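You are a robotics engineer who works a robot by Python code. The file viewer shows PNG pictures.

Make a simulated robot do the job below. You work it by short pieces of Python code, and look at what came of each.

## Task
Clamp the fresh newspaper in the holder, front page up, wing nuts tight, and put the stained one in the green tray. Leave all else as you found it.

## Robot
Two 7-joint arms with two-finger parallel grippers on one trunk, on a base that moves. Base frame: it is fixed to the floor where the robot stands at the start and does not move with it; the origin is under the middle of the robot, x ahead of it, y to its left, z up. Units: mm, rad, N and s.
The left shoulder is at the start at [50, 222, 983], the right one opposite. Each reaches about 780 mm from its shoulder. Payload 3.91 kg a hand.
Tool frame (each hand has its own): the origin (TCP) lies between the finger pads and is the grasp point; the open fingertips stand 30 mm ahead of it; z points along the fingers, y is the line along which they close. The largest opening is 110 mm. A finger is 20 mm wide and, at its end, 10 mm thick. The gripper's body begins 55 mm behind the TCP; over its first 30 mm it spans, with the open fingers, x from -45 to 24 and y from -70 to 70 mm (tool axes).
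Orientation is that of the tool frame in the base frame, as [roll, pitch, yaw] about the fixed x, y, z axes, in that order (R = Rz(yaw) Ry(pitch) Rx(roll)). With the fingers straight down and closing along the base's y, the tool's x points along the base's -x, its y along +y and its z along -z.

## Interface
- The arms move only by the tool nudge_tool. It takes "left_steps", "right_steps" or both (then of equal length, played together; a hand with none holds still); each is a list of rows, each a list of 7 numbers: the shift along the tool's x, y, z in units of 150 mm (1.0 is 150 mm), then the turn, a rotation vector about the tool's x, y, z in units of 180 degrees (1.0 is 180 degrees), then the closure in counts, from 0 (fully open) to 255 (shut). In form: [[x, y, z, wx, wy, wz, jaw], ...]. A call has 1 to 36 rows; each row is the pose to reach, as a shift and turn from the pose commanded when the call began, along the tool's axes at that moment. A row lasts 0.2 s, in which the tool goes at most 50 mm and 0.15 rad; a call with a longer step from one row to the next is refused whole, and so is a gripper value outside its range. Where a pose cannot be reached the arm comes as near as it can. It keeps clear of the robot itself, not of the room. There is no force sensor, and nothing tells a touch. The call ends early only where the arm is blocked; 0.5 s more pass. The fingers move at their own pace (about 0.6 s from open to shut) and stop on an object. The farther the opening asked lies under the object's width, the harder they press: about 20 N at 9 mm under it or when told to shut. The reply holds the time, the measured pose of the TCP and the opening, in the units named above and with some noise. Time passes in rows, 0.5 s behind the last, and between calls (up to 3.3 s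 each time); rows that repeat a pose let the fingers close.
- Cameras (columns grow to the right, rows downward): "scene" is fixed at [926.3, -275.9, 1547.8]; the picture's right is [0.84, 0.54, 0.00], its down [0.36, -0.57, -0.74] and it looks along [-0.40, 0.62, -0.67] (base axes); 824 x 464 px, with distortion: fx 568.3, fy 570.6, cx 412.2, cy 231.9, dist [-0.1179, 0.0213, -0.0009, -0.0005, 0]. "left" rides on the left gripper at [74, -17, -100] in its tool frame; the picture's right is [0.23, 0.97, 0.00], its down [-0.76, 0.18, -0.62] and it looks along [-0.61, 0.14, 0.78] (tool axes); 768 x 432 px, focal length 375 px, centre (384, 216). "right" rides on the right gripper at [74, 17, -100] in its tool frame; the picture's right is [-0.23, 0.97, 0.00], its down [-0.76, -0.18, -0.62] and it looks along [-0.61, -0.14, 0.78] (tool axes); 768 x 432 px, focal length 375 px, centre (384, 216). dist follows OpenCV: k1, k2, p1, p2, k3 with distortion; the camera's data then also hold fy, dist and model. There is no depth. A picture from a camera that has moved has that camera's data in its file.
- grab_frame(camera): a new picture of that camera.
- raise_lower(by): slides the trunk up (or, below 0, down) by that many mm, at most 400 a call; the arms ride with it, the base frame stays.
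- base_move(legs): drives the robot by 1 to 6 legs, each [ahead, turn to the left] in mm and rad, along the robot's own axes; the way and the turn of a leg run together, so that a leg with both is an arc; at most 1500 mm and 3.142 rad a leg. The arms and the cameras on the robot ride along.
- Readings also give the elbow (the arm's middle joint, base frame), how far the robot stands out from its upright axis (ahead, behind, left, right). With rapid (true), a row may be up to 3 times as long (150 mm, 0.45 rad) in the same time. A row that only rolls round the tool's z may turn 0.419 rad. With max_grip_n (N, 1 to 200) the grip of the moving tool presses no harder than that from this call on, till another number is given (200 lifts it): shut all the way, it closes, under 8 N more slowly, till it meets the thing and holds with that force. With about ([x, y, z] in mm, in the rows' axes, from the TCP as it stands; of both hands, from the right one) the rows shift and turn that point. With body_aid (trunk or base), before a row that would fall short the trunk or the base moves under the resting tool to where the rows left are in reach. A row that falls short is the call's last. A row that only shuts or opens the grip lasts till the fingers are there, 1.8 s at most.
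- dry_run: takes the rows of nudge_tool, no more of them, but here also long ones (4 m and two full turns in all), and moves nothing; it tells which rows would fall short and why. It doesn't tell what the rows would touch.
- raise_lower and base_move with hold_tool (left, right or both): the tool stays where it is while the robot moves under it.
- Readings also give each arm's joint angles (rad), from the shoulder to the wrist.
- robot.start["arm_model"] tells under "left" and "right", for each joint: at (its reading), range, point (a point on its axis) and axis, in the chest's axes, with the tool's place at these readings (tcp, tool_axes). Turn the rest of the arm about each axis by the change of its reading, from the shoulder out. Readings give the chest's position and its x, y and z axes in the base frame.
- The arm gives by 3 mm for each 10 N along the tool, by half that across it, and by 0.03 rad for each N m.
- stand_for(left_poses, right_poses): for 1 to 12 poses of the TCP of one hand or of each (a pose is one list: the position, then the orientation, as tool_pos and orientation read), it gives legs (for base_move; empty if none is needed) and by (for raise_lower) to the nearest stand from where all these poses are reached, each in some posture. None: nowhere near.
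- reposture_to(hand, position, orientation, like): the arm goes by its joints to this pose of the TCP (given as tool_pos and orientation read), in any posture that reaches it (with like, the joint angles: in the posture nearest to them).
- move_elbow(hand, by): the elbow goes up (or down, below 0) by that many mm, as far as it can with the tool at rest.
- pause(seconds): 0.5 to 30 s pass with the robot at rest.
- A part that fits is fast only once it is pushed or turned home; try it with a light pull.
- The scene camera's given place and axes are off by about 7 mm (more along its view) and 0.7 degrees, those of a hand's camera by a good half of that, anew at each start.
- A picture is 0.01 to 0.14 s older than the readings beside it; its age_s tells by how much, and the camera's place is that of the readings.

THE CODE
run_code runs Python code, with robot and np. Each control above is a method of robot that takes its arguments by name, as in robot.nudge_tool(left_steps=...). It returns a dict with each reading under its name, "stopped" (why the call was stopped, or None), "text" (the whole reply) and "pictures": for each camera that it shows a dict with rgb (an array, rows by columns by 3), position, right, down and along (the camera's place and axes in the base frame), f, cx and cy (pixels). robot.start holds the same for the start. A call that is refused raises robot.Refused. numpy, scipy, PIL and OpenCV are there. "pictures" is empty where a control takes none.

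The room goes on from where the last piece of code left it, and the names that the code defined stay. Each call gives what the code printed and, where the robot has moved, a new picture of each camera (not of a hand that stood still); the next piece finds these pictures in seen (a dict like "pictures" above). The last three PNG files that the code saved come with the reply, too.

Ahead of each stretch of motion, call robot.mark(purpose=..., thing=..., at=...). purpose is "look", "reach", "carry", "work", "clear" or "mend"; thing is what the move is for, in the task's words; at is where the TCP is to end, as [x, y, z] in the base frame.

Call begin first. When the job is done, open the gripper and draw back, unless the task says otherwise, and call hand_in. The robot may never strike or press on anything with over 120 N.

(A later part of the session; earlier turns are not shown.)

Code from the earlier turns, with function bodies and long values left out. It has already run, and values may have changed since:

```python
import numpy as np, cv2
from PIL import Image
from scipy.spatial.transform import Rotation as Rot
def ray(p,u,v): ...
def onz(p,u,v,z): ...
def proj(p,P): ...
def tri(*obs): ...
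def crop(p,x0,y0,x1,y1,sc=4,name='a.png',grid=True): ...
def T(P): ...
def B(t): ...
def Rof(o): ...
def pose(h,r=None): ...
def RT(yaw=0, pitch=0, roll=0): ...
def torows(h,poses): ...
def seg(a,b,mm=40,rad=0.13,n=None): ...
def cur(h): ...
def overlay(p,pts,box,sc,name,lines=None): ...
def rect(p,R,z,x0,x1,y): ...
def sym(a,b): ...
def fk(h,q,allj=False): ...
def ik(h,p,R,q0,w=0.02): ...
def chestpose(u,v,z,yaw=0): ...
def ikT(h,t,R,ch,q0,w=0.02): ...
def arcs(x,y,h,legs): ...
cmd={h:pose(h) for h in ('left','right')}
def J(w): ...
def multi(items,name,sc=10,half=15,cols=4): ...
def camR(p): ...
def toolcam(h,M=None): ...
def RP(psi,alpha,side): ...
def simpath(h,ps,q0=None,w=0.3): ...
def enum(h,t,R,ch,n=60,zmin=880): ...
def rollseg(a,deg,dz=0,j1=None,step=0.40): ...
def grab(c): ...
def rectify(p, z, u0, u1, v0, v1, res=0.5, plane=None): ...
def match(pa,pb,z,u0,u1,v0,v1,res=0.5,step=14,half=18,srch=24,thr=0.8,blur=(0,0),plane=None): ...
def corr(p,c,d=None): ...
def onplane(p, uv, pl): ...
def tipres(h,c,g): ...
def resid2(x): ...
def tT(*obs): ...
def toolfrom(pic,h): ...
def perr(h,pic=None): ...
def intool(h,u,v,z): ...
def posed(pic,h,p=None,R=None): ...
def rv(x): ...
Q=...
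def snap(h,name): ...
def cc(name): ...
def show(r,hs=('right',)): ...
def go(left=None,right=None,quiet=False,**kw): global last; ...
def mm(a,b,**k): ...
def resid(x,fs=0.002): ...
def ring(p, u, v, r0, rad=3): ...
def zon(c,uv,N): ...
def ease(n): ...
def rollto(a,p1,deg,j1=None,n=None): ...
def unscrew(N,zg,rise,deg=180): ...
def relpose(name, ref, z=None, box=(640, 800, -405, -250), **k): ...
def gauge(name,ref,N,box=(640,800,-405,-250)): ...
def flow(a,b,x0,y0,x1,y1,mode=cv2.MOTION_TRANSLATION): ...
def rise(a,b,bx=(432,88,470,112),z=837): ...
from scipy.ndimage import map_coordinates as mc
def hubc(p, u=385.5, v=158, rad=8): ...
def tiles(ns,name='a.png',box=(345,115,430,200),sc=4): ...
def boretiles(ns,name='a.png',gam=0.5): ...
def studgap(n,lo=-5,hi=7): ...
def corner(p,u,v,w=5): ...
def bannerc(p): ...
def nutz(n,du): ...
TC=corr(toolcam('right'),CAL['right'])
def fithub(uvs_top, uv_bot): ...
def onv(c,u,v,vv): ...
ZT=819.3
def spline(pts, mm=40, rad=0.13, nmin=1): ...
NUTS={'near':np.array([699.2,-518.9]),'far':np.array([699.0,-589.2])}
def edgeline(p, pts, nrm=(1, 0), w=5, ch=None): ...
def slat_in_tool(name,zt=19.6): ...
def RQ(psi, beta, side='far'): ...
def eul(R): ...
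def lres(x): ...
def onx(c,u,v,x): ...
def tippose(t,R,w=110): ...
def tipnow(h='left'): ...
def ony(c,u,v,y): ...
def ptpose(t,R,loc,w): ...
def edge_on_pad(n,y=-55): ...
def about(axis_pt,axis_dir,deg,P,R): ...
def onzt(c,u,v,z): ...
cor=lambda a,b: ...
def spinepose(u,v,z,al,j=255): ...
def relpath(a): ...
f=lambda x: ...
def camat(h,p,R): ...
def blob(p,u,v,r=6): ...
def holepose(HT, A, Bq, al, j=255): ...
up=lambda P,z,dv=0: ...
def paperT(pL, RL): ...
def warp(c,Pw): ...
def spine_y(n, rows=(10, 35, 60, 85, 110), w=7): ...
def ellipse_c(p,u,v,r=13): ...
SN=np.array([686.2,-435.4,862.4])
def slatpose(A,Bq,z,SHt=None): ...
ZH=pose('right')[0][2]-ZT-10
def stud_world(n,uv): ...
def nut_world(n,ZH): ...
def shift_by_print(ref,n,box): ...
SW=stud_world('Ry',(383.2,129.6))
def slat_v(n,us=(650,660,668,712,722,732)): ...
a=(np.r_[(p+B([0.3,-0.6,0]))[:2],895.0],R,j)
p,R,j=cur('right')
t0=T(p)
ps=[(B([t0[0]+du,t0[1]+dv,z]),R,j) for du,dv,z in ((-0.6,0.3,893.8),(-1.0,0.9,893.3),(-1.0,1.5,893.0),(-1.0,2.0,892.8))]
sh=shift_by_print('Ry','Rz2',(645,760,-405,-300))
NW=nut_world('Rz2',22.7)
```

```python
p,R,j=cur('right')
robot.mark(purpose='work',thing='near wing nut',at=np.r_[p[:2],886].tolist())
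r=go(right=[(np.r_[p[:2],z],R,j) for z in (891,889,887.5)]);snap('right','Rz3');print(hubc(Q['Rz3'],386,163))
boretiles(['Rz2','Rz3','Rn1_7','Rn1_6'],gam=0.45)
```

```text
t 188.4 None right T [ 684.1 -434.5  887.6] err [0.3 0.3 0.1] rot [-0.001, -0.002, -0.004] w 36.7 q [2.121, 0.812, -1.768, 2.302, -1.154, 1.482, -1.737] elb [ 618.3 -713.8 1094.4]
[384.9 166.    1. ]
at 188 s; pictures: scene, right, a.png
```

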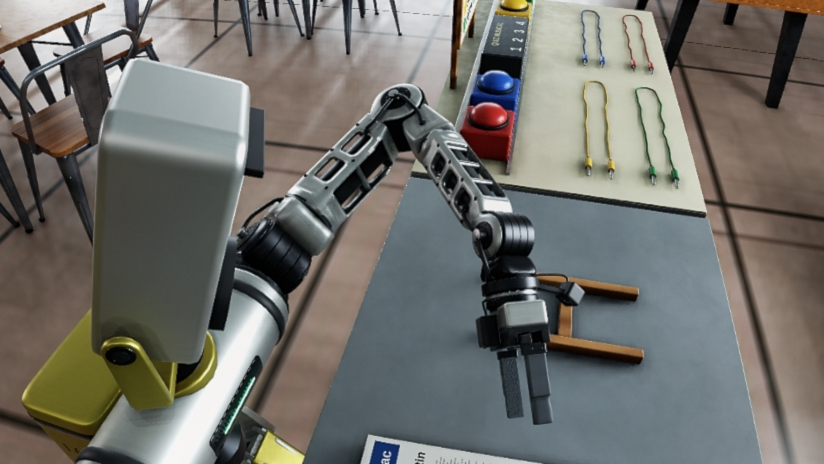

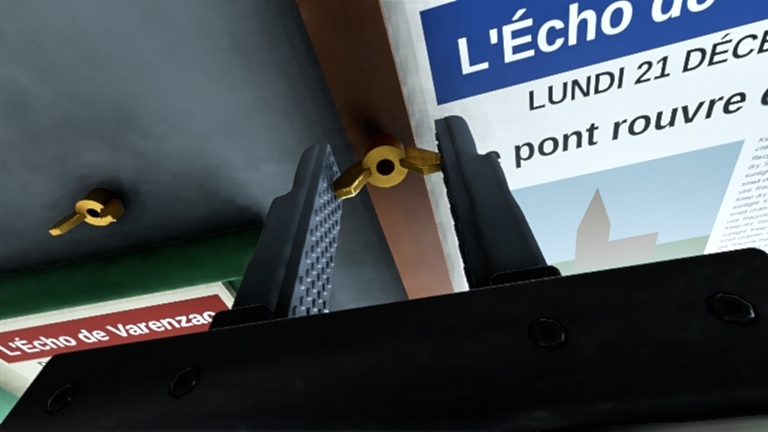

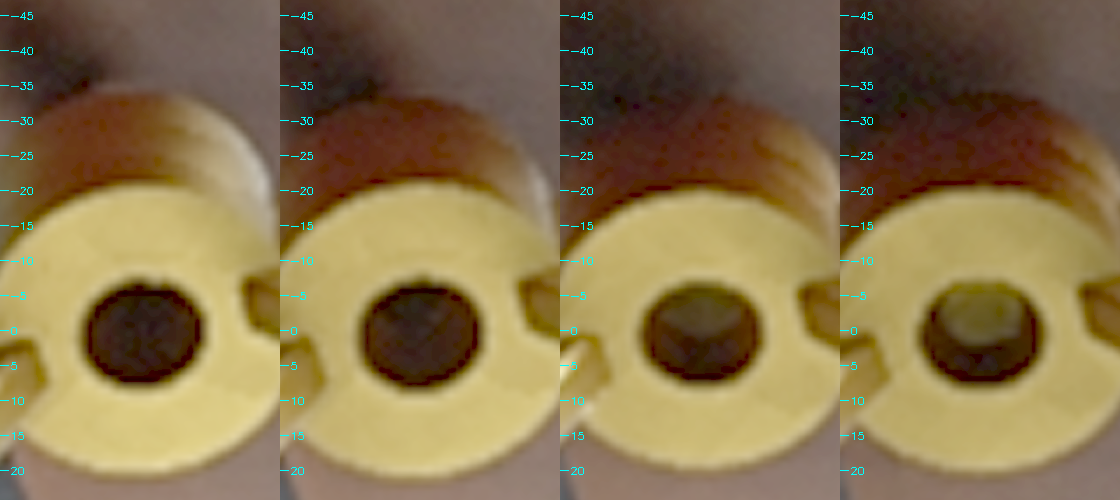

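```python
def press_pose(z):
    R=RQ(-76,50);low=np.array([0,-8.5,28.0]);return (B([784,-258,z])-R@low,R,255)
p,R,j=cur('right')
pl=spline([cur('left'),(press_pose(890)[0],RQ(-74,44),J(25)),press_pose(846)],mm=18)
print(robot.dry_run(left_steps=torows('left',pl))['text'],len(pl))
pr=[(p,R,J(48))]*2+[(np.r_[p[:2],889.5],R,J(48))]
robot.mark(purpose='reach',thing='holder, to steady it',at=press_pose(834)[0].tolist())
r=go(left=pl,right=pr);snap('right','Rz4');snap('left','Lu');studgap('Rz4',-4,4)
boretiles(['Rz3','Rz4','Rn1_7','Rn1_6'],gam=0.45)
```

```text
every row is in reach 8
t 190.4 None left T [ 782.5 -247.7  873.3] err [ 1.3 -0.8  0.4] rot [-0.0, -0.003, -0.002] w 0.1 q [2.307, 0.693, -2.292, 2.149, -0.981, 0.45, 1.285] elb [ 638.4  110.7 1132.8]
t 190.4 None right T [ 685.2 -435.8  890.3] err [ 1.4 -1.1  0.8] rot [-0.001, -0.002, -0.004] w 47.7 q [2.124, 0.81, -1.763, 2.295, -1.147, 1.487, -1.742] elb [ 619.6 -713.4 1092.3]
Rz4 hub [382.38, 160.62, 1.01] stud lower edge 0.2 contrast 0.54
at 190 s; pictures: scene, right, left, a.png
```

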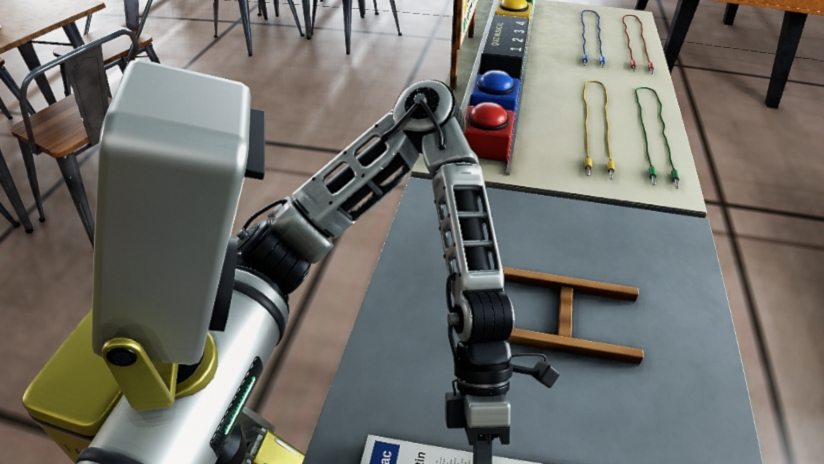

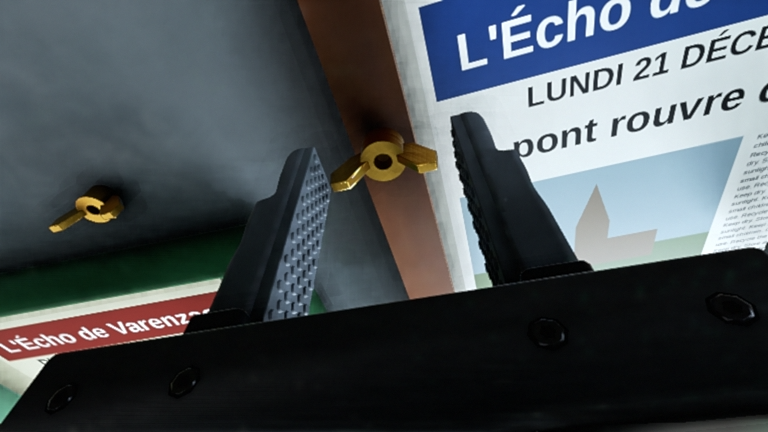

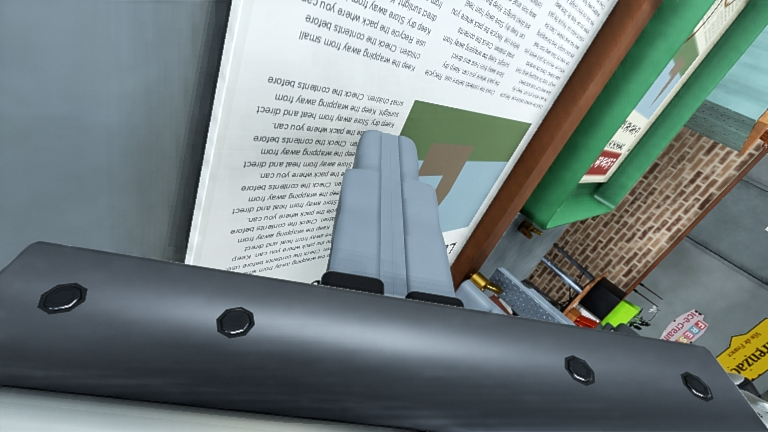

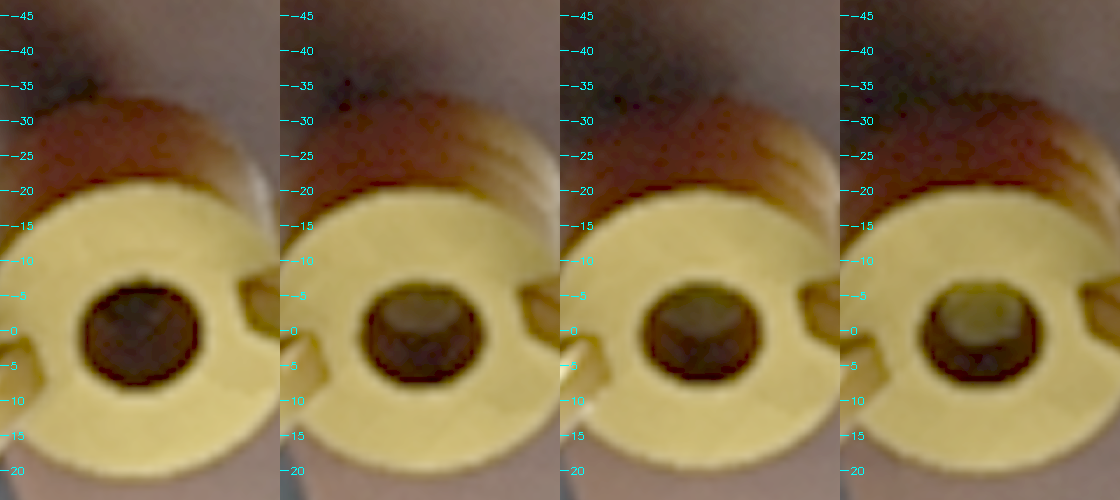

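```python
robot.mark(purpose='work',thing='near wing nut',at=B([684.5,-436.5,886.5]).tolist())
hb=hubc(Q['Rz4'],384,161);Pn=T(onz(cc('Rz4'),*hb[:2],865.8));print('nut',Pn)
NC=Pn[:2]+[-0.7,0.3]
p,R,j=cur('right');a=(B([*NC,890.3]),R,J(48));g=(a[0],R,J(24))
pl=[press_pose(z) for z in (841,837.5,835,834)]
r=go(left=pl,right=[a]*4)
r=go(right=[g]+rollto(g,g[0]+[0,0,-1.5],180));snap('right','Ta1');studgap('Ta1',-3,7.5);show(r,('left',))
boretiles(['Rz4','Ta1','R5'],gam=0.45)
```

```text
nut [ 684.2 -437.   865.8]
t 191.2 None left T [ 780.4 -248.6  864.5] err [-0.8 -1.8  3.6] rot [-0.004, 0.001, 0.002] w 0.1 q [2.297, 0.688, -2.311, 2.155, -1.004, 0.419, 1.292] elb [ 642.2  106.6 1132.7]
t 191.2 None right T [ 683.9 -437.8  891.1] err [ 0.4 -1.1  0.8] rot [-0.001, -0.003, -0.004] w 47.7 q [2.126, 0.82, -1.761, 2.299, -1.145, 1.492, -1.745] elb [ 616.6 -716.1 1094.9]
t 193.9 None right T [ 683.5 -436.   889.9] err [0.  0.7 1.1] rot [-0.002, 0.005, 0.004] w 36.5 q [2.52, 0.691, -2.189, 2.304, -0.983, 1.206, 1.253] elb [ 579.8 -687.9 1170.4]
Ta1 hub [386.17, 162.08, 1.0] stud lower edge 6.2 contrast 0.25
t 193.9 None left T [ 780.6 -248.6  864.5] err [-0.7 -1.7  3.6] rot [-0.005, -0.001, 0.001] w 0.1 q [2.293, 0.689, -2.307, 2.155, -1.002, 0.421, 1.286] elb [ 640.9  108.4 1130.9]
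at 194 s; pictures: scene, right, left, a.png
```

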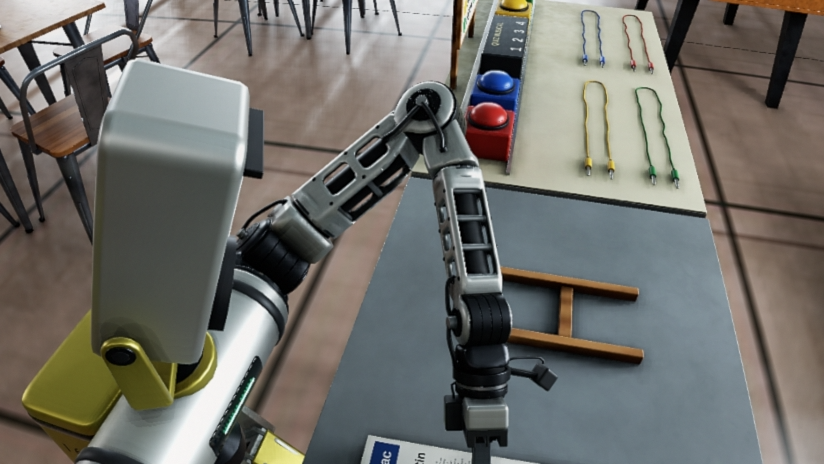

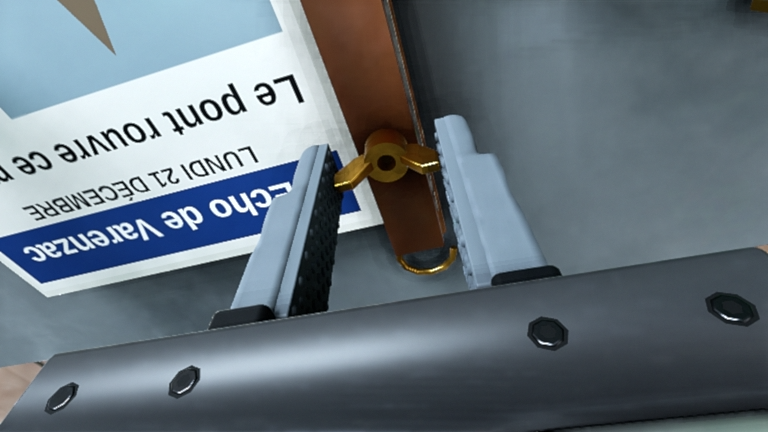

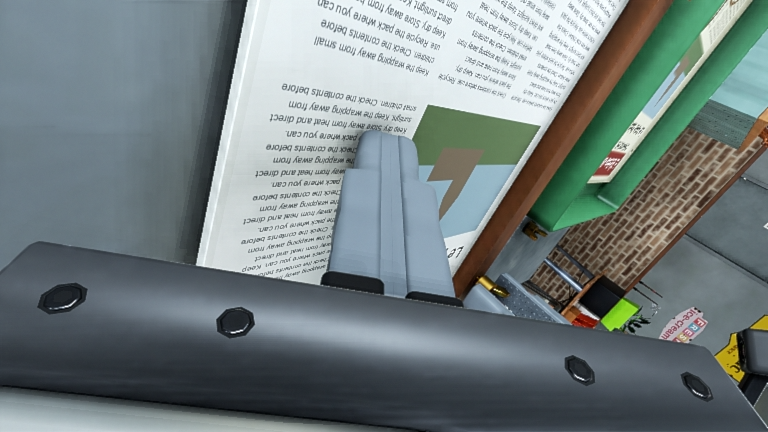

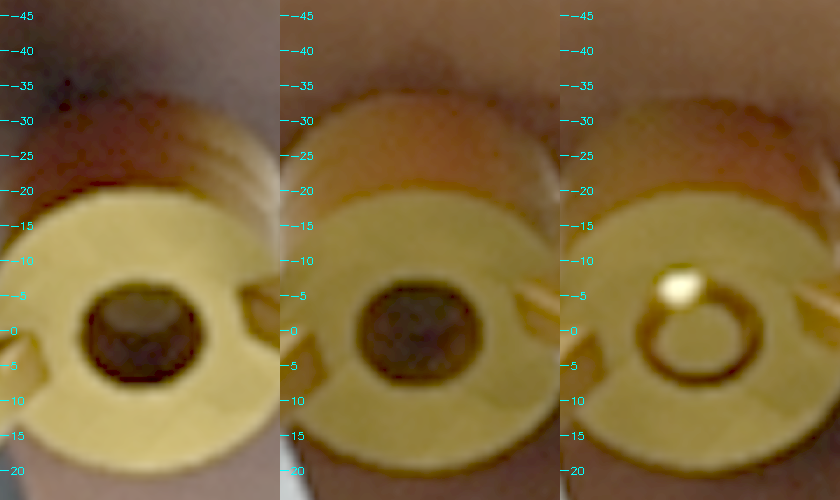

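```python
def windback(N,z,deg=180):
    p,R,j=cur('right');o=(p,R,J(48));return [o]+rollto(o,B([*N,z]),-deg)
def stroke_rows(a,N,z,znext,dz=-1.3):
    g=(B([*N,z]),a[1],J(24));fw=rollto(g,g[0]+[0,0,dz],180);e=fw[-1];o=(e[0],e[1],J(48))
    return [g]+fw+[e,o]+rollto(o,B([*N,znext]),-180)
r=go(right=windback(NC,889.7));snap('right','Tb1');e0,c=studgap('Tb1',-3,4);sqa=['Rz4','Tb1'];k=1
print(T(onz(cc('Tb1'),*c[:2],865.2)))
r=go(right=stroke_rows(cur('right'),NC,889.7,889.1));k=2;snap('right','Tb2');sqa.append('Tb2');e,c=studgap('Tb2',-3,5)
print(T(onz(cc('Tb2'),*c[:2],864.6)))
boretiles(sqa,gam=0.45)
```

```text
t 196.6 None right T [ 683.8 -437.2  890.6] err [ 0.3 -0.5  0.9] rot [-0.004, -0.002, -0.007] w 47.5 q [2.101, 0.82, -1.745, 2.299, -1.157, 1.499, -1.742] elb [ 621.9 -719.7 1090.1]
Tb1 hub [386.31, 158.24, 1.0] stud lower edge 1.4 contrast 0.56
[ 682.7 -436.9  865.2]
t 201.7 None right T [ 682.6 -437.6  889.5] err [-0.9 -0.9  0.4] rot [-0.006, -0.004, 0.0] w 47.5 q [2.108, 0.826, -1.749, 2.306, -1.155, 1.496, -1.735] elb [ 617.1 -717.2 1091.9]
Tb2 hub [387.72, 162.67, 0.99] stud lower edge 2.1 contrast 0.95
[ 683.2 -437.1  864.6]
at 202 s; pictures: scene, right, a.png
```

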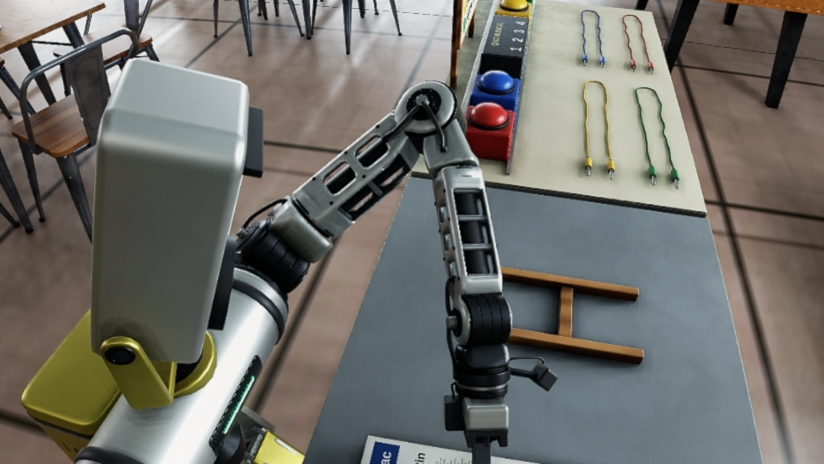

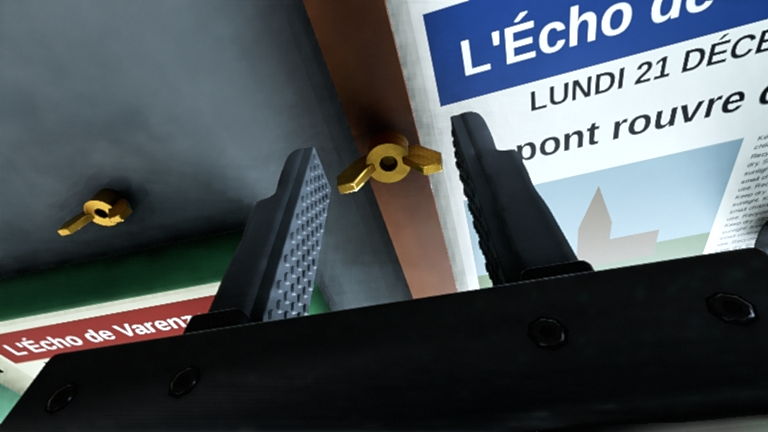

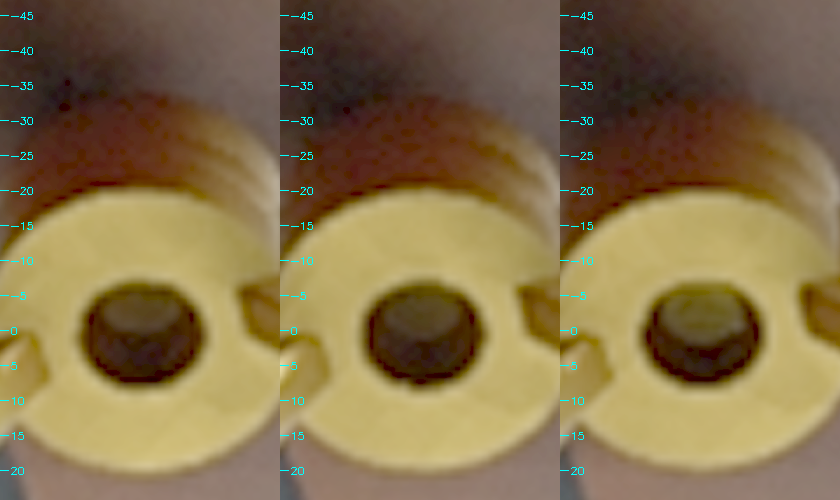

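```python
NC=np.array([683.3,-436.8]);e0=2.1
while k<6:
    z=890.3-0.625*k
    r=go(right=stroke_rows(cur('right'),NC,z,z-0.625));k+=1;n='Tb%d'%k;snap('right',n);sqa.append(n);e,c=studgap(n,e0-1,min(7.2,e0+2.6))
    print('  nut',T(onz(cc(n),*c[:2],865.8-0.625*k)))
    if abs(e-e0-0.95)>0.8: break
    e0=e
boretiles(sqa[-4:]+['R8'],gam=0.5);Image.fromarray(Q[sqa[-1]]['rgb']).save('b.png')
```

```text
t 206.8 None right T [ 683.1 -437.6  889.4] err [-0.2 -0.8  1. ] rot [-0.001, -0.001, 0.002] w 47.5 q [2.1, 0.822, -1.742, 2.302, -1.159, 1.503, -1.733] elb [ 618.3 -715.3 1089.3]
Tb3 hub [387.29, 161.08, 1.0] stud lower edge 3.3 contrast 1.15
  nut [ 683.3 -437.3  863.9]
t 211.9 None right T [ 683.7 -437.3  886.6] err [ 0.4 -0.5 -1.2] rot [-0.005, -0.001, -0.004] w 47.5 q [2.096, 0.824, -1.744, 2.306, -1.162, 1.497, -1.735] elb [ 620.1 -718.  1089.7]
Tb4 hub [386.25, 164.23, 1.0] stud lower edge 4.4 contrast 1.49
  nut [ 683.7 -437.2  863.3]
t 217.1 None right T [ 683.7 -435.9  887.3] err [0.4 0.9 0.1] rot [-0.003, -0.004, -0.005] w 47.5 q [2.105, 0.819, -1.745, 2.304, -1.157, 1.497, -1.735] elb [ 619.9 -718.3 1087.7]
Tb5 hub [383.14, 163.52, 0.99] stud lower edge 5.3 contrast 2.1
  nut [ 684.1 -437.1  862.7]
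t 222.1 None right T [ 684.3 -436.7  885.3] err [ 1.   0.1 -1.2] rot [-0.004, -0.001, -0.006] w 47.5 q [2.093, 0.824, -1.749, 2.309, -1.169, 1.492, -1.735] elb [ 622.  -718.4 1087.6]
Tb6 hub [387.18, 165.2, 1.01] stud lower edge 5.8 contrast 2.11
  nut [ 684.8 -436.4  862. ]
at 222 s; pictures: scene, right, a.png, b.png
```

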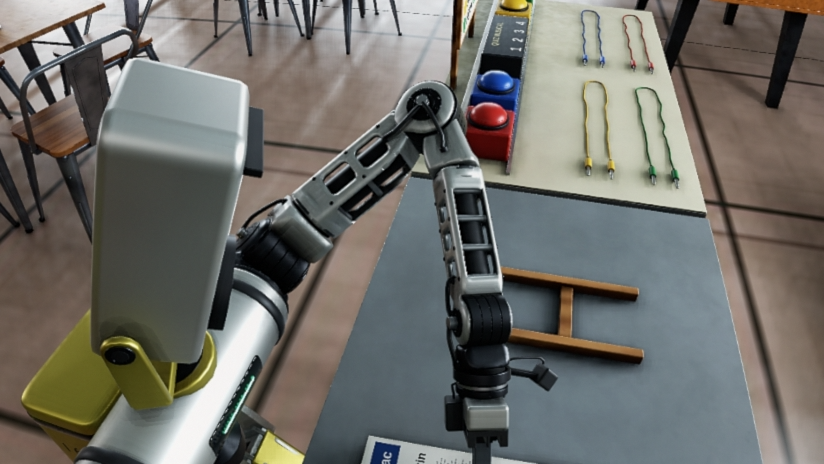

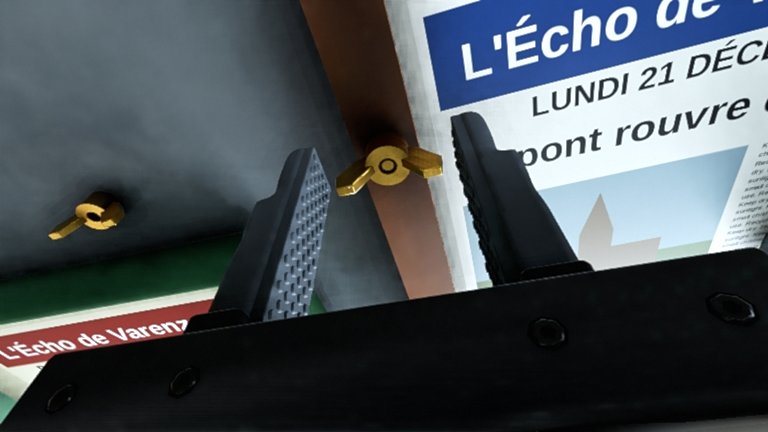

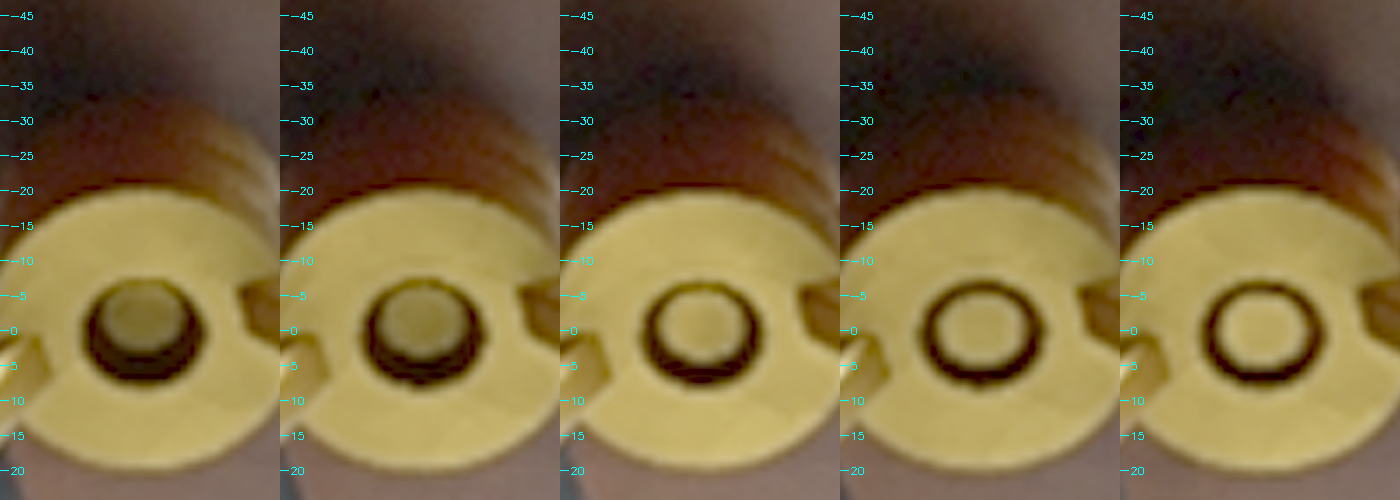

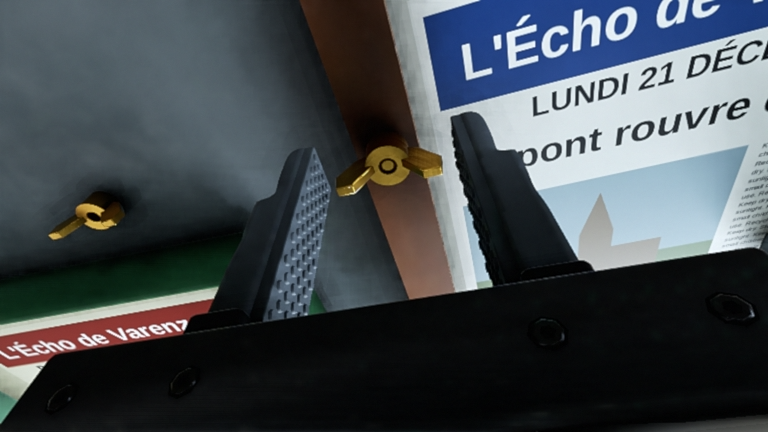

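```python
def wingang(n):
    # turn of the wings against the fingers, from the wing tops' places in the tool frame
    ref=Q['Ta1'];out=[]
    for bx in ((337,172,362,192),(415,156,441,176)):
        try: out.append(flow(ref,Q[n],*bx))
        except Exception: out.append([np.nan]*3)
    a=onz(TC,346+out[0][0],186+out[0][1],15.5)-onz(TC,430+out[1][0],168+out[1][1],15.5);b=onz(TC,346,186,15.5)-onz(TC,430,168,15.5)
    return round(float(np.degrees(np.arctan2(a[0],-a[1])-np.arctan2(b[0],-b[1]))),1),[o[2] for o in out]
def holder_flow():
    g=grab('left');return flow(LREF,g,420,105,520,200),flow(LREF,g,590,0,660,60)
LREF=grab('left')
NC=np.array([683.6,-436.8]);z=886.5
g=(B([*NC,z]),cur('right')[1],J(24))
r=go(right=[g]+rollto(g,g[0]+[0,0,-1.0],180));snap('right','Tc7');print(wingang('Tc7'),holder_flow())
assert abs(r['right_gripper_width']-36.6)<0.6 and abs(wingang('Tc7')[0])<4
r=go(right=windback(NC,886.3));snap('right','Tb7');studgap('Tb7',4,8)
g=(B([*NC,886.3]),cur('right')[1],J(24))
r=go(right=[g]+rollto(g,g[0]+[0,0,-0.6],110));snap('right','Tc8a');print(wingang('Tc8a'),holder_flow())
tiles(['Ta1','Tc7','Tc8a'],box=(320,115,460,210),sc=3.5)
```

```text
t 224.8 None right T [ 684.2 -435.7  885.3] err [ 0.6  1.1 -0.2] rot [-0.003, 0.007, 0.005] w 36.5 q [2.473, 0.709, -2.155, 2.307, -1.019, 1.225, 1.278] elb [ 586.7 -694.  1164.5]
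(nan, [0.99, nan]) ([-0.09, -0.05, 1.0], [-0.2, -0.04, 1.0])
Traceback (most recent call last):
  File "code103", line 16, in <module>
    assert abs(r['right_gripper_width']-36.6)<0.6 and abs(wingang('Tc7')[0])<4
           ^^^^^^^^^^^^^^^^^^^^^^^^^^^^^^^^^^^^^^^^^^^^^^^^^^^^^^^^^^^^^^^^^^^
AssertionError
at 225 s; pictures: scene, right
```

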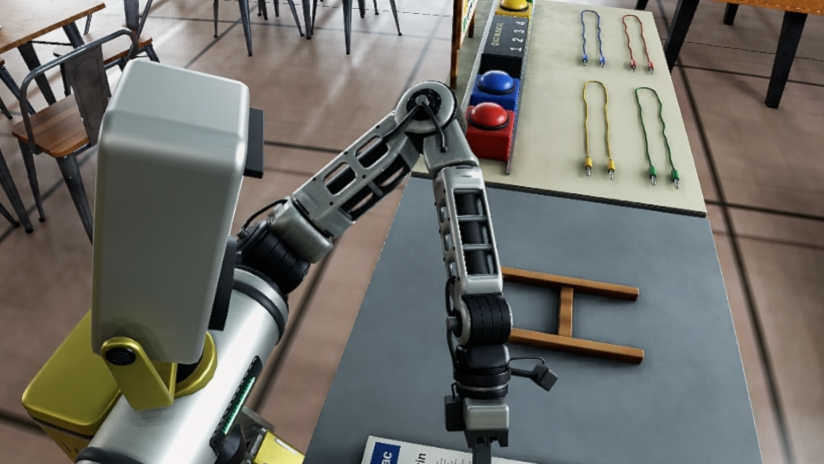

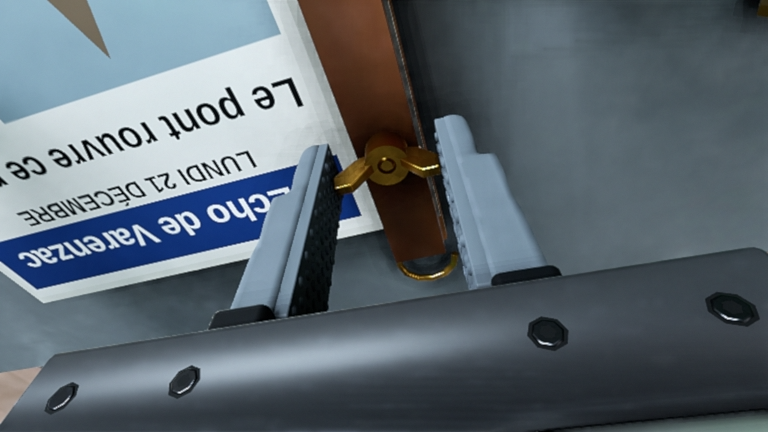

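```python
def wingang(n):
    hsv=cv2.cvtColor(Q[n]['rgb'],cv2.COLOR_RGB2HSV).astype(int);m=(hsv[...,0]>=14)&(hsv[...,0]<=32)&(hsv[...,1]>120)&(hsv[...,2]>35)
    out=[]
    for x0,x1,y0,y1 in ((340,349,150,215),(426,435,135,200)):
        ys=[np.nonzero(m[y0:y1,x])[0].max()+y0 for x in range(x0,x1) if m[y0:y1,x].any()];out.append(((x0+x1)/2,np.median(ys)))
    a=onz(TC,*out[0],15)-onz(TC,*out[1],15);return round(float(np.degrees(np.arctan2(a[0],-a[1]))),1)
print([wingang(n) for n in ('R5','R7','Ta1','Tc7','Ry')])
r=go(right=windback(NC,886.3));snap('right','Tb7');studgap('Tb7',4,8)
g=(B([*NC,886.3]),cur('right')[1],J(24))
r=go(right=[g]+rollto(g,g[0]+[0,0,-0.6],120));snap('right','Tc8a');print(wingang('Tc8a'),holder_flow())
tiles(['Tc7','Tb7','Tc8a'],box=(320,115,460,210),sc=3.5)
```

```text
[-0.1, -0.1, 2.2, 2.1, -1.7]
t 227.5 None right T [ 682.8 -436.2  887. ] err [-0.8  0.6  0.7] rot [0.001, -0.002, -0.007] w 47.6 q [2.096, 0.822, -1.751, 2.311, -1.168, 1.494, -1.735] elb [ 623.  -720.1 1089. ]
Tb7 hub [388.09, 165.38, 0.99] stud lower edge 6.6 contrast 2.46
t 229.7 None right T [ 684.  -436.1  885.1] err [ 0.4  0.7 -0.6] rot [-0.001, 0.002, 0.004] w 36.9 q [2.335, 0.763, -2.011, 2.302, -1.08, 1.326, 0.286] elb [ 602.4 -706.3 1132.2]
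-1.1 ([-0.01, -0.29, 1.0], [0.01, -0.36, 0.99])
at 230 s; pictures: scene, right, a.png
```

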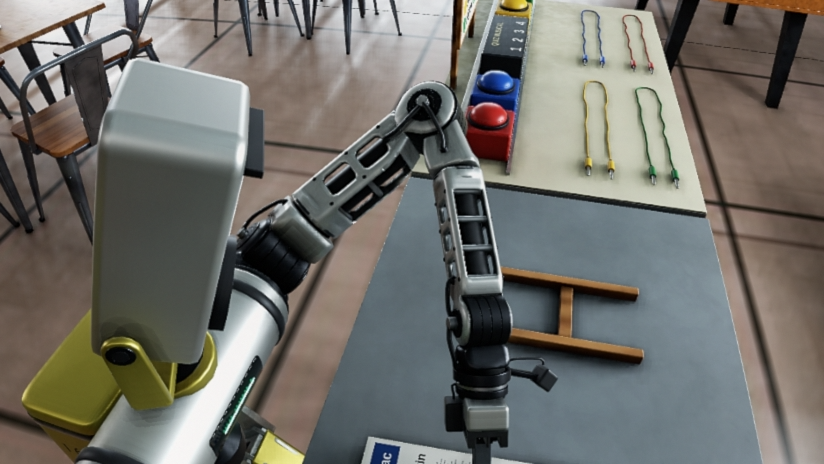

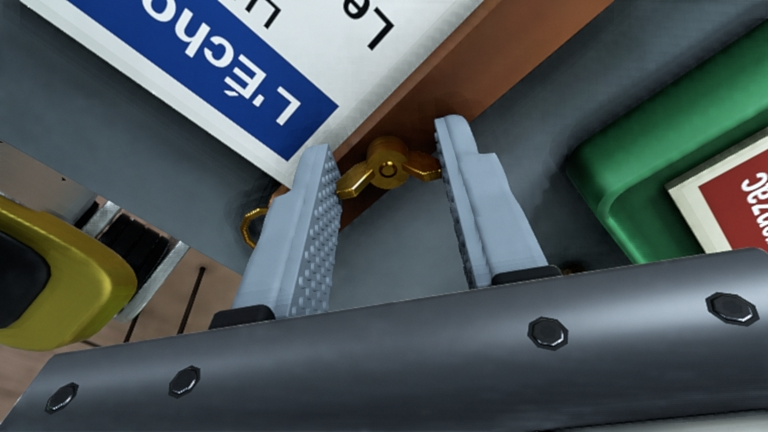

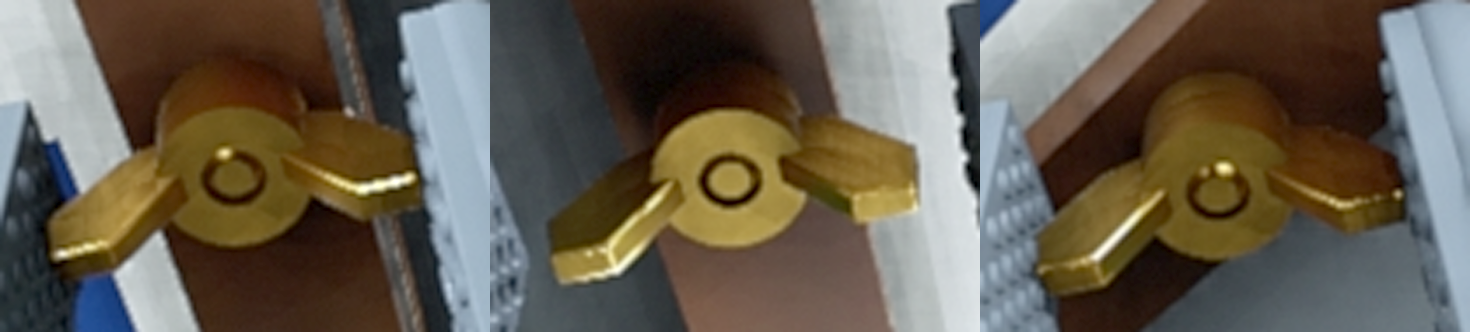

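```python
def roterr():
    return float(Rot.from_matrix(cmd['right'][1].T@pose('right')[1]).as_rotvec()[2])
ang=120;seqc=['Tc8a']
while ang<250:
    r=go(right=rollseg(cur('right'),25,step=0.22));ang+=25;n='Tc8_%d'%ang;snap('right',n);seqc.append(n)
    wa=wingang(n);hf=holder_flow();print(ang,'wing',wa,'roterr',round(roterr(),4),hf)
    if roterr()<-0.004 or abs(wa)>5 or abs(r['right_gripper_width']-36.7)>0.6 or np.hypot(*hf[1][:2])>1.5: break
tiles(seqc[-3:],box=(320,115,460,210),sc=3.5)
```

```text
t 230.4 None right T [ 683.7 -436.6  885.5] err [ 0.1  0.2 -0.2] rot [0.001, 0.01, 0.007] w 36.9 q [2.396, 0.747, -2.073, 2.307, -1.059, 1.279, 0.703] elb [ 597.3 -699.6 1146.5]
145 wing -1.9 roterr 0.0069 ([0.19, -0.1, 1.0], [0.43, -0.09, 1.0])
t 231.2 None right T [ 683.8 -436.3  885.5] err [ 0.2  0.5 -0.2] rot [0.004, 0.001, 0.002] w 36.9 q [2.438, 0.723, -2.122, 2.302, -1.031, 1.251, 1.112] elb [ 592.8 -699.5 1158.2]
170 wing 1.2 roterr 0.0016 ([0.18, 0.15, 1.0], [0.35, 0.35, 1.0])
t 232.1 None right T [ 683.7 -436.4  885. ] err [ 0.1  0.4 -0.7] rot [-0.002, -0.004, -0.004] w 36.9 q [2.51, 0.686, -2.196, 2.304, -0.986, 1.199, 1.506] elb [ 584.5 -689.5 1168.4]
195 wing -1.0 roterr -0.0037 ([-0.34, 0.5, 1.0], [-0.64, 1.38, 1.0])
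at 232 s; pictures: scene, right, a.png
```

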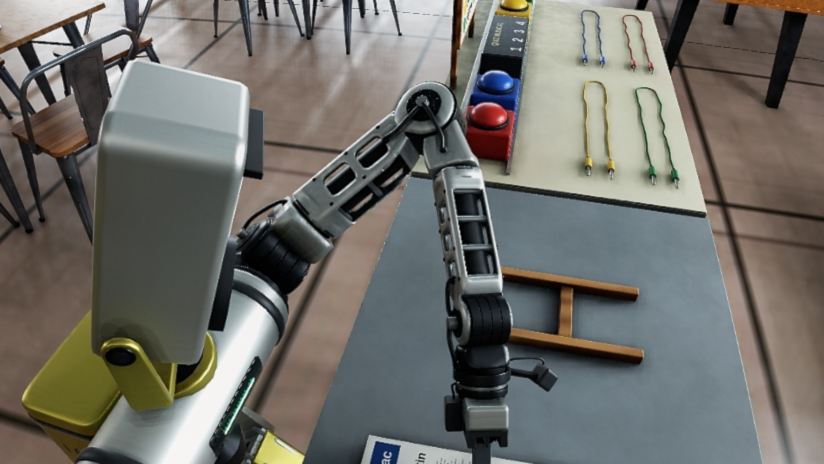

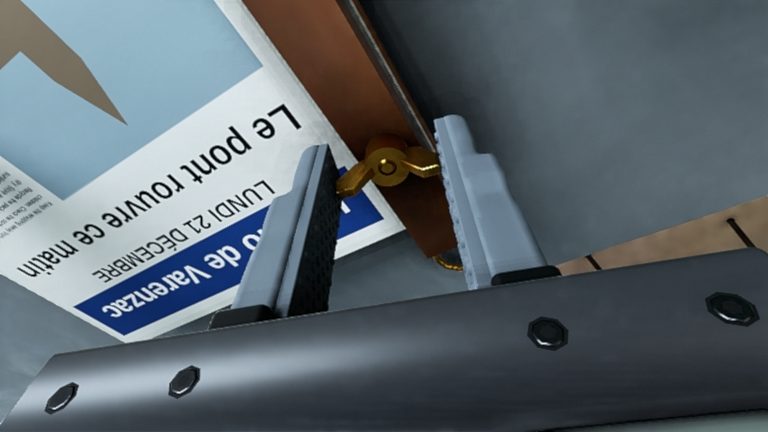

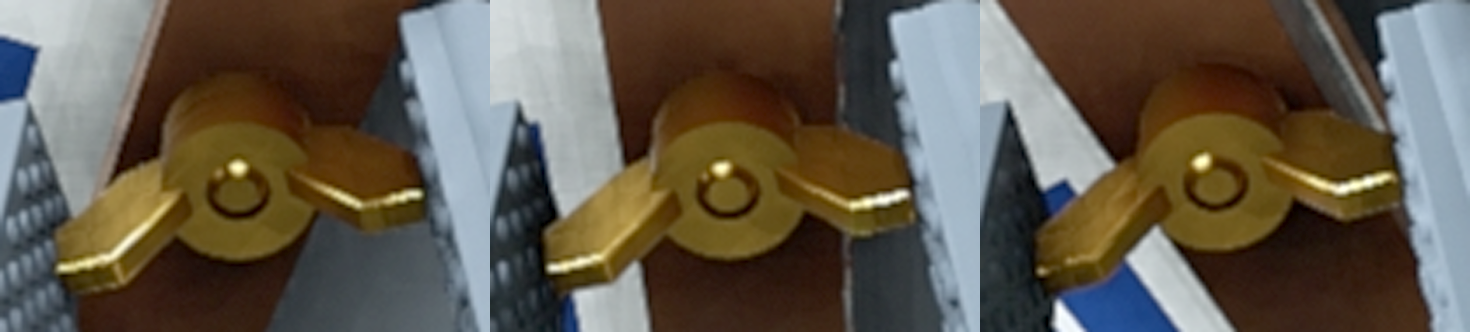

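```python
for i in range(2):
    r=go(right=rollseg(cur('right'),12,step=0.11));ang+=12;n='Tc8_%d'%ang;snap('right',n);seqc.append(n)
    wa=wingang(n);hf=holder_flow();print(ang,'wing',wa,'roterr',round(roterr(),4),hf)
    if roterr()<-0.008 or abs(wa)>5 or abs(r['right_gripper_width']-36.7)>0.6 or np.hypot(*hf[1][:2])>3: break
tiles(seqc[-3:],box=(320,115,460,210),sc=3.5)
```

```text
t 233.0 None right T [ 683.5 -436.5  886.1] err [-0.1  0.3  0.4] rot [-0.002, -0.0, 0.004] w 35.8 q [2.506, 0.689, -2.189, 2.307, -0.991, 1.203, 1.73] elb [ 581.6 -689.4 1169.9]
207 wing -13.6 roterr 0.0038 ([-0.47, 0.89, 1.0], [-1.04, 2.12, 1.0])
at 233 s; pictures: scene, right, a.png
```

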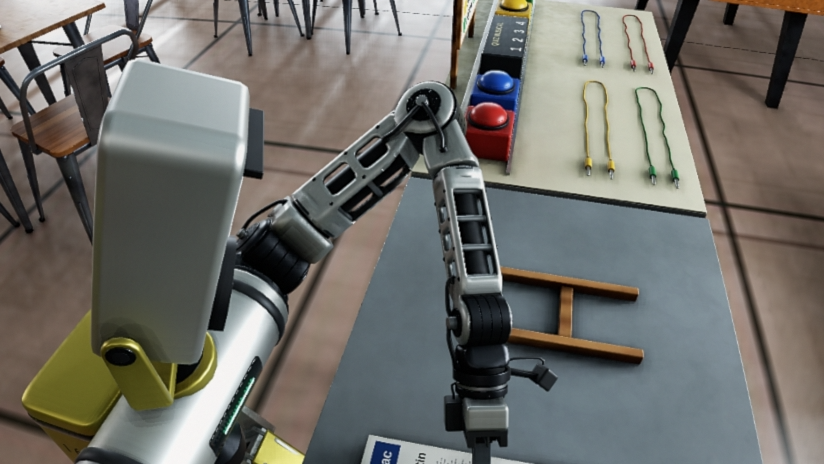

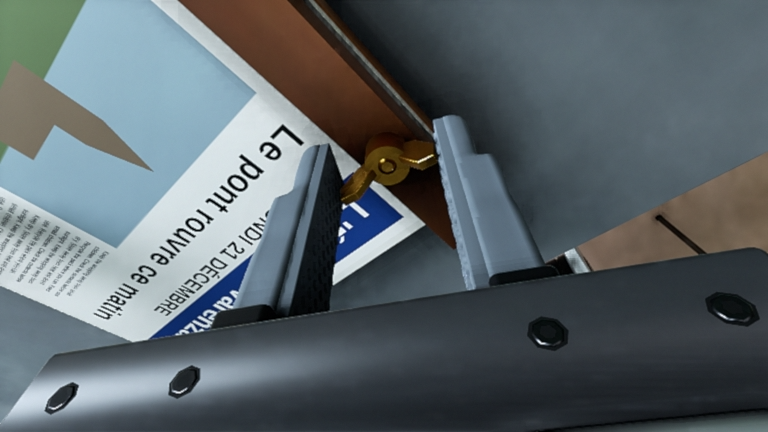

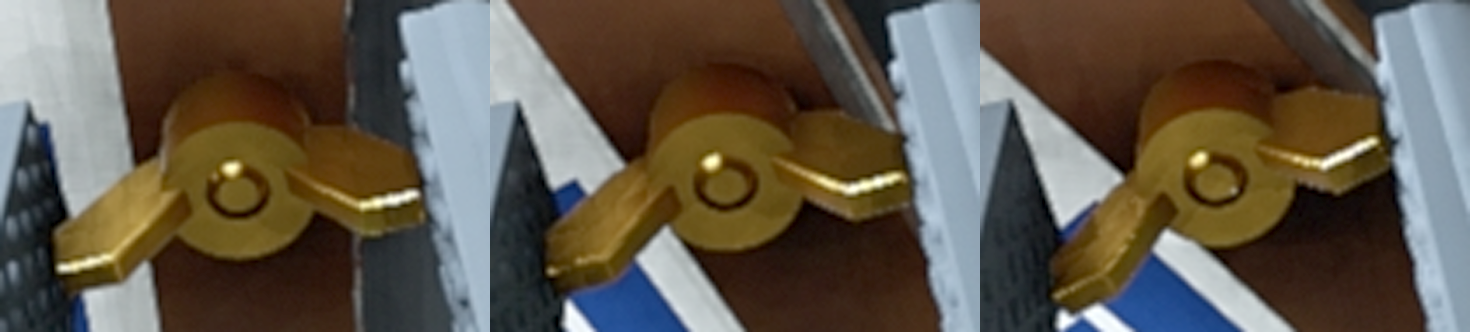

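```python
boretiles(['R5','Rf1','Tc7','Tc8_195','Tc8_207'],gam=0.7)
def ringprof(n):
    c=hubc(Q[n],386.5,164);g=Q[n]['rgb'].astype(np.float32)[...,1];ys=np.arange(2,11,.1)
    pr=np.mean([mc(g,[c[1]+ys,np.full_like(ys,c[0]+d)],order=3) for d in (-1,0,1)],0);return round(ys[np.argmin(pr)],1),round(ys[np.argmin(np.gradient(pr))],1)
print([(n,ringprof(n)) for n in ['R5','R6','Rf1','Rf2','Tc7','Tc8a','Tc8_170','Tc8_195','Tc8_207']])
```

```text
[('R5', (np.float64(7.1), np.float64(6.0))), ('R6', (np.float64(7.2), np.float64(6.1))), ('Rf1', (np.float64(7.5), np.float64(6.3))), ('Rf2', (np.float64(7.3), np.float64(6.0))), ('Tc7', (np.float64(6.9), np.float64(5.6))), ('Tc8a', (np.float64(7.2), np.float64(6.1))), ('Tc8_170', (np.float64(7.2), np.float64(6.1))), ('Tc8_195', (np.float64(7.4), np.float64(6.2))), ('Tc8_207', (np.float64(7.3), np.float64(6.1)))]
at 233 s; pictures: a.png
```

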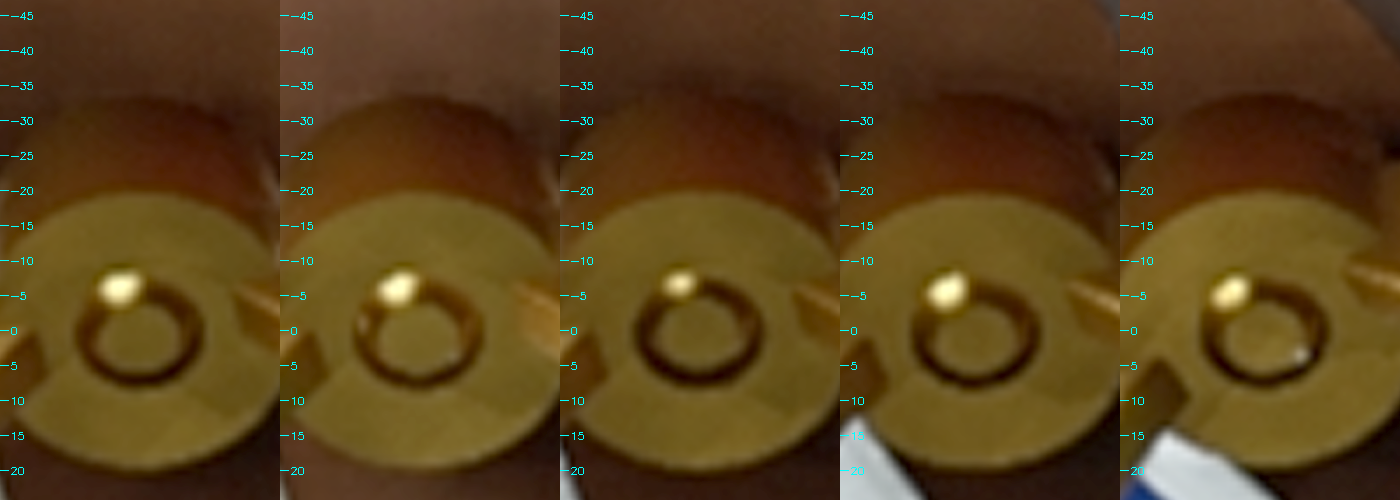

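```python
p,R,j=cur('right');o=(p,R,J(50));R180=RT(0,0,180);n=NUTS['far']+[-0.7,0]
robot.mark(purpose='reach',thing='far wing nut',at=B([*NUTS['far'],855]).tolist())
pr=[o]+spline([o,(p+[0,0,24],R,J(50)),(B([690,-490,915]),RT(0,0,195),J(50)),(B([n[0],n[1]+4,892]),R180,J(50)),(B([*n,868]),R180,J(50)),(B([*n,855.5]),R180,J(50))],mm=24)
pl=[cur('left')]*3+[press_pose(837),press_pose(840.5)]
r=go(left=pl,right=pr);snap('right','Ua');hb=hubc(Q['Ua'],386,161);print(hb,onz(TC,*hb[:2],pose('right')[0][2]-ZT-10))
crop(Q['Ua'],320,100,460,210,6,'a.png')
```

```text
t 235.8 None left T [ 780.7 -248.4  867.6] err [-0.5 -1.5  0.2] rot [0.002, -0.0, -0.001] w 0.1 q [2.304, 0.688, -2.304, 2.155, -0.995, 0.433, 1.293] elb [ 640.3  109.  1134. ]
t 235.8 None right T [ 697.7 -588.6  855.1] err [-0.6  0.6 -0.4] rot [0.003, -0.001, -0.001] w 49.7 q [2.368, 1.332, -2.182, 2.278, -1.328, 1.588, 0.864] elb [ 494.5 -795.9 1036.2]
[387.  160.8   1. ] [-0.2  0.2 25.8]
at 236 s; pictures: scene, right, a.png
```

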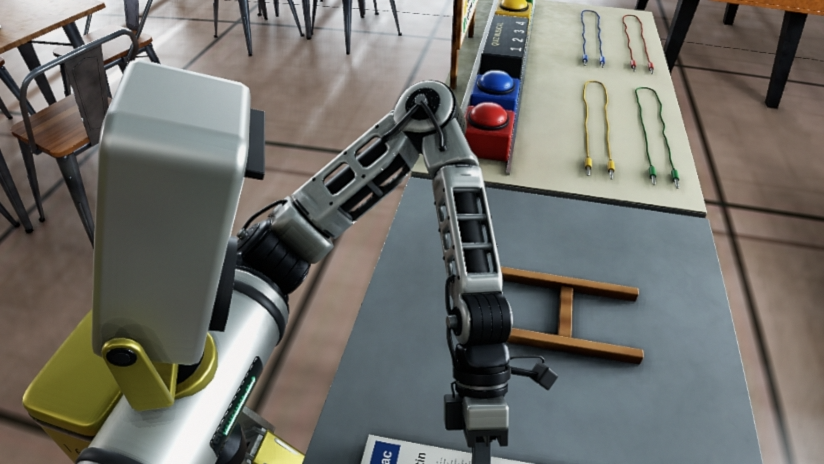

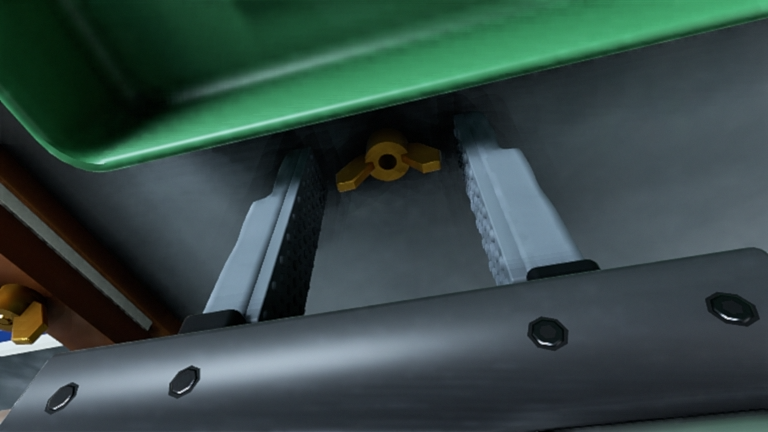

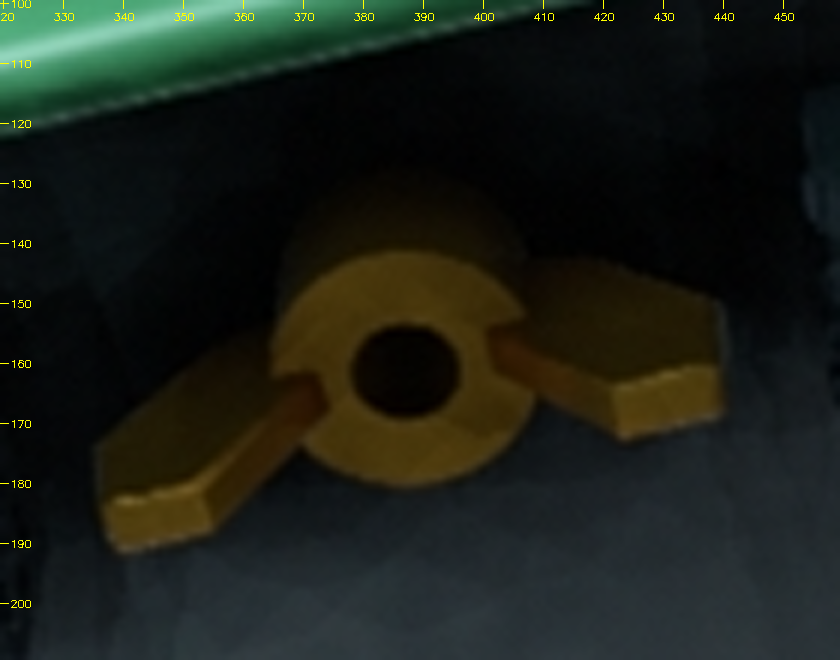

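```python
p,R,j=cur('right');g=(p,R,J(24))
r=go(right=[g]);ZH=pose('right')[0][2]-ZT-10;snap('right','Ub');print(ZH,hubc(Q['Ub'],386,161))
assert abs(r['right_gripper_width']-36.7)<1
robot.mark(purpose='carry',thing='far wing nut',at=B([903.7,-427,891]).tolist())
zh=861.5+ZH+10+20
W=[g,(p+[0,0,30],RT(0,0,172),J(24)),(B([720,-575,918]),RT(0,0,150),J(24)),(B([830,-485,924]),RT(0,0,70),J(24)),(B([904.5,-427.5,zh]),RT(0,0,0),J(24))]
pr=spline(W,mm=30,rad=0.14);print(len(pr),robot.dry_run(right_steps=torows('right',pr))['text'])
r=go(right=pr);snap('right','Uc');hb=hubc(Q['Uc'],386,161);print(hb,onz(TC,*hb[:2],ZH))
crop(Q['Uc'],330,90,450,200,9,'a.png')
```

```text
t 236.4 None right T [ 697.6 -588.6  855.1] err [-0.7  0.6 -0.4] rot [0.003, -0.001, -0.001] w 36.6 q [2.368, 1.332, -2.182, 2.278, -1.328, 1.588, 0.864] elb [ 494.5 -795.9 1036.2]
25.800000000000068 [386.1 161.    1. ]
24 right hand would fall short: row 24 (row 24: joint 3, 7 at its end (1 is at the shoulder); short by 1.0 mm and 0.611 rad; another posture of the arm reaches the last pose; with body_aid the robot looks for a place from which the rows are in reach)
t 241.7 None right T [ 905.9 -427.9  916.4] err [ 1.4 -0.4 -0.9] rot [-0.003, 0.004, 0.003] w 36.6 q [1.939, 0.428, -1.747, 1.281, -1.243, 1.649, -2.328] elb [ 693.2 -618.9 1081.1]
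[387.9 160.3   1. ] [-0.1  0.6 25.8]
at 242 s; pictures: scene, right, a.png
```

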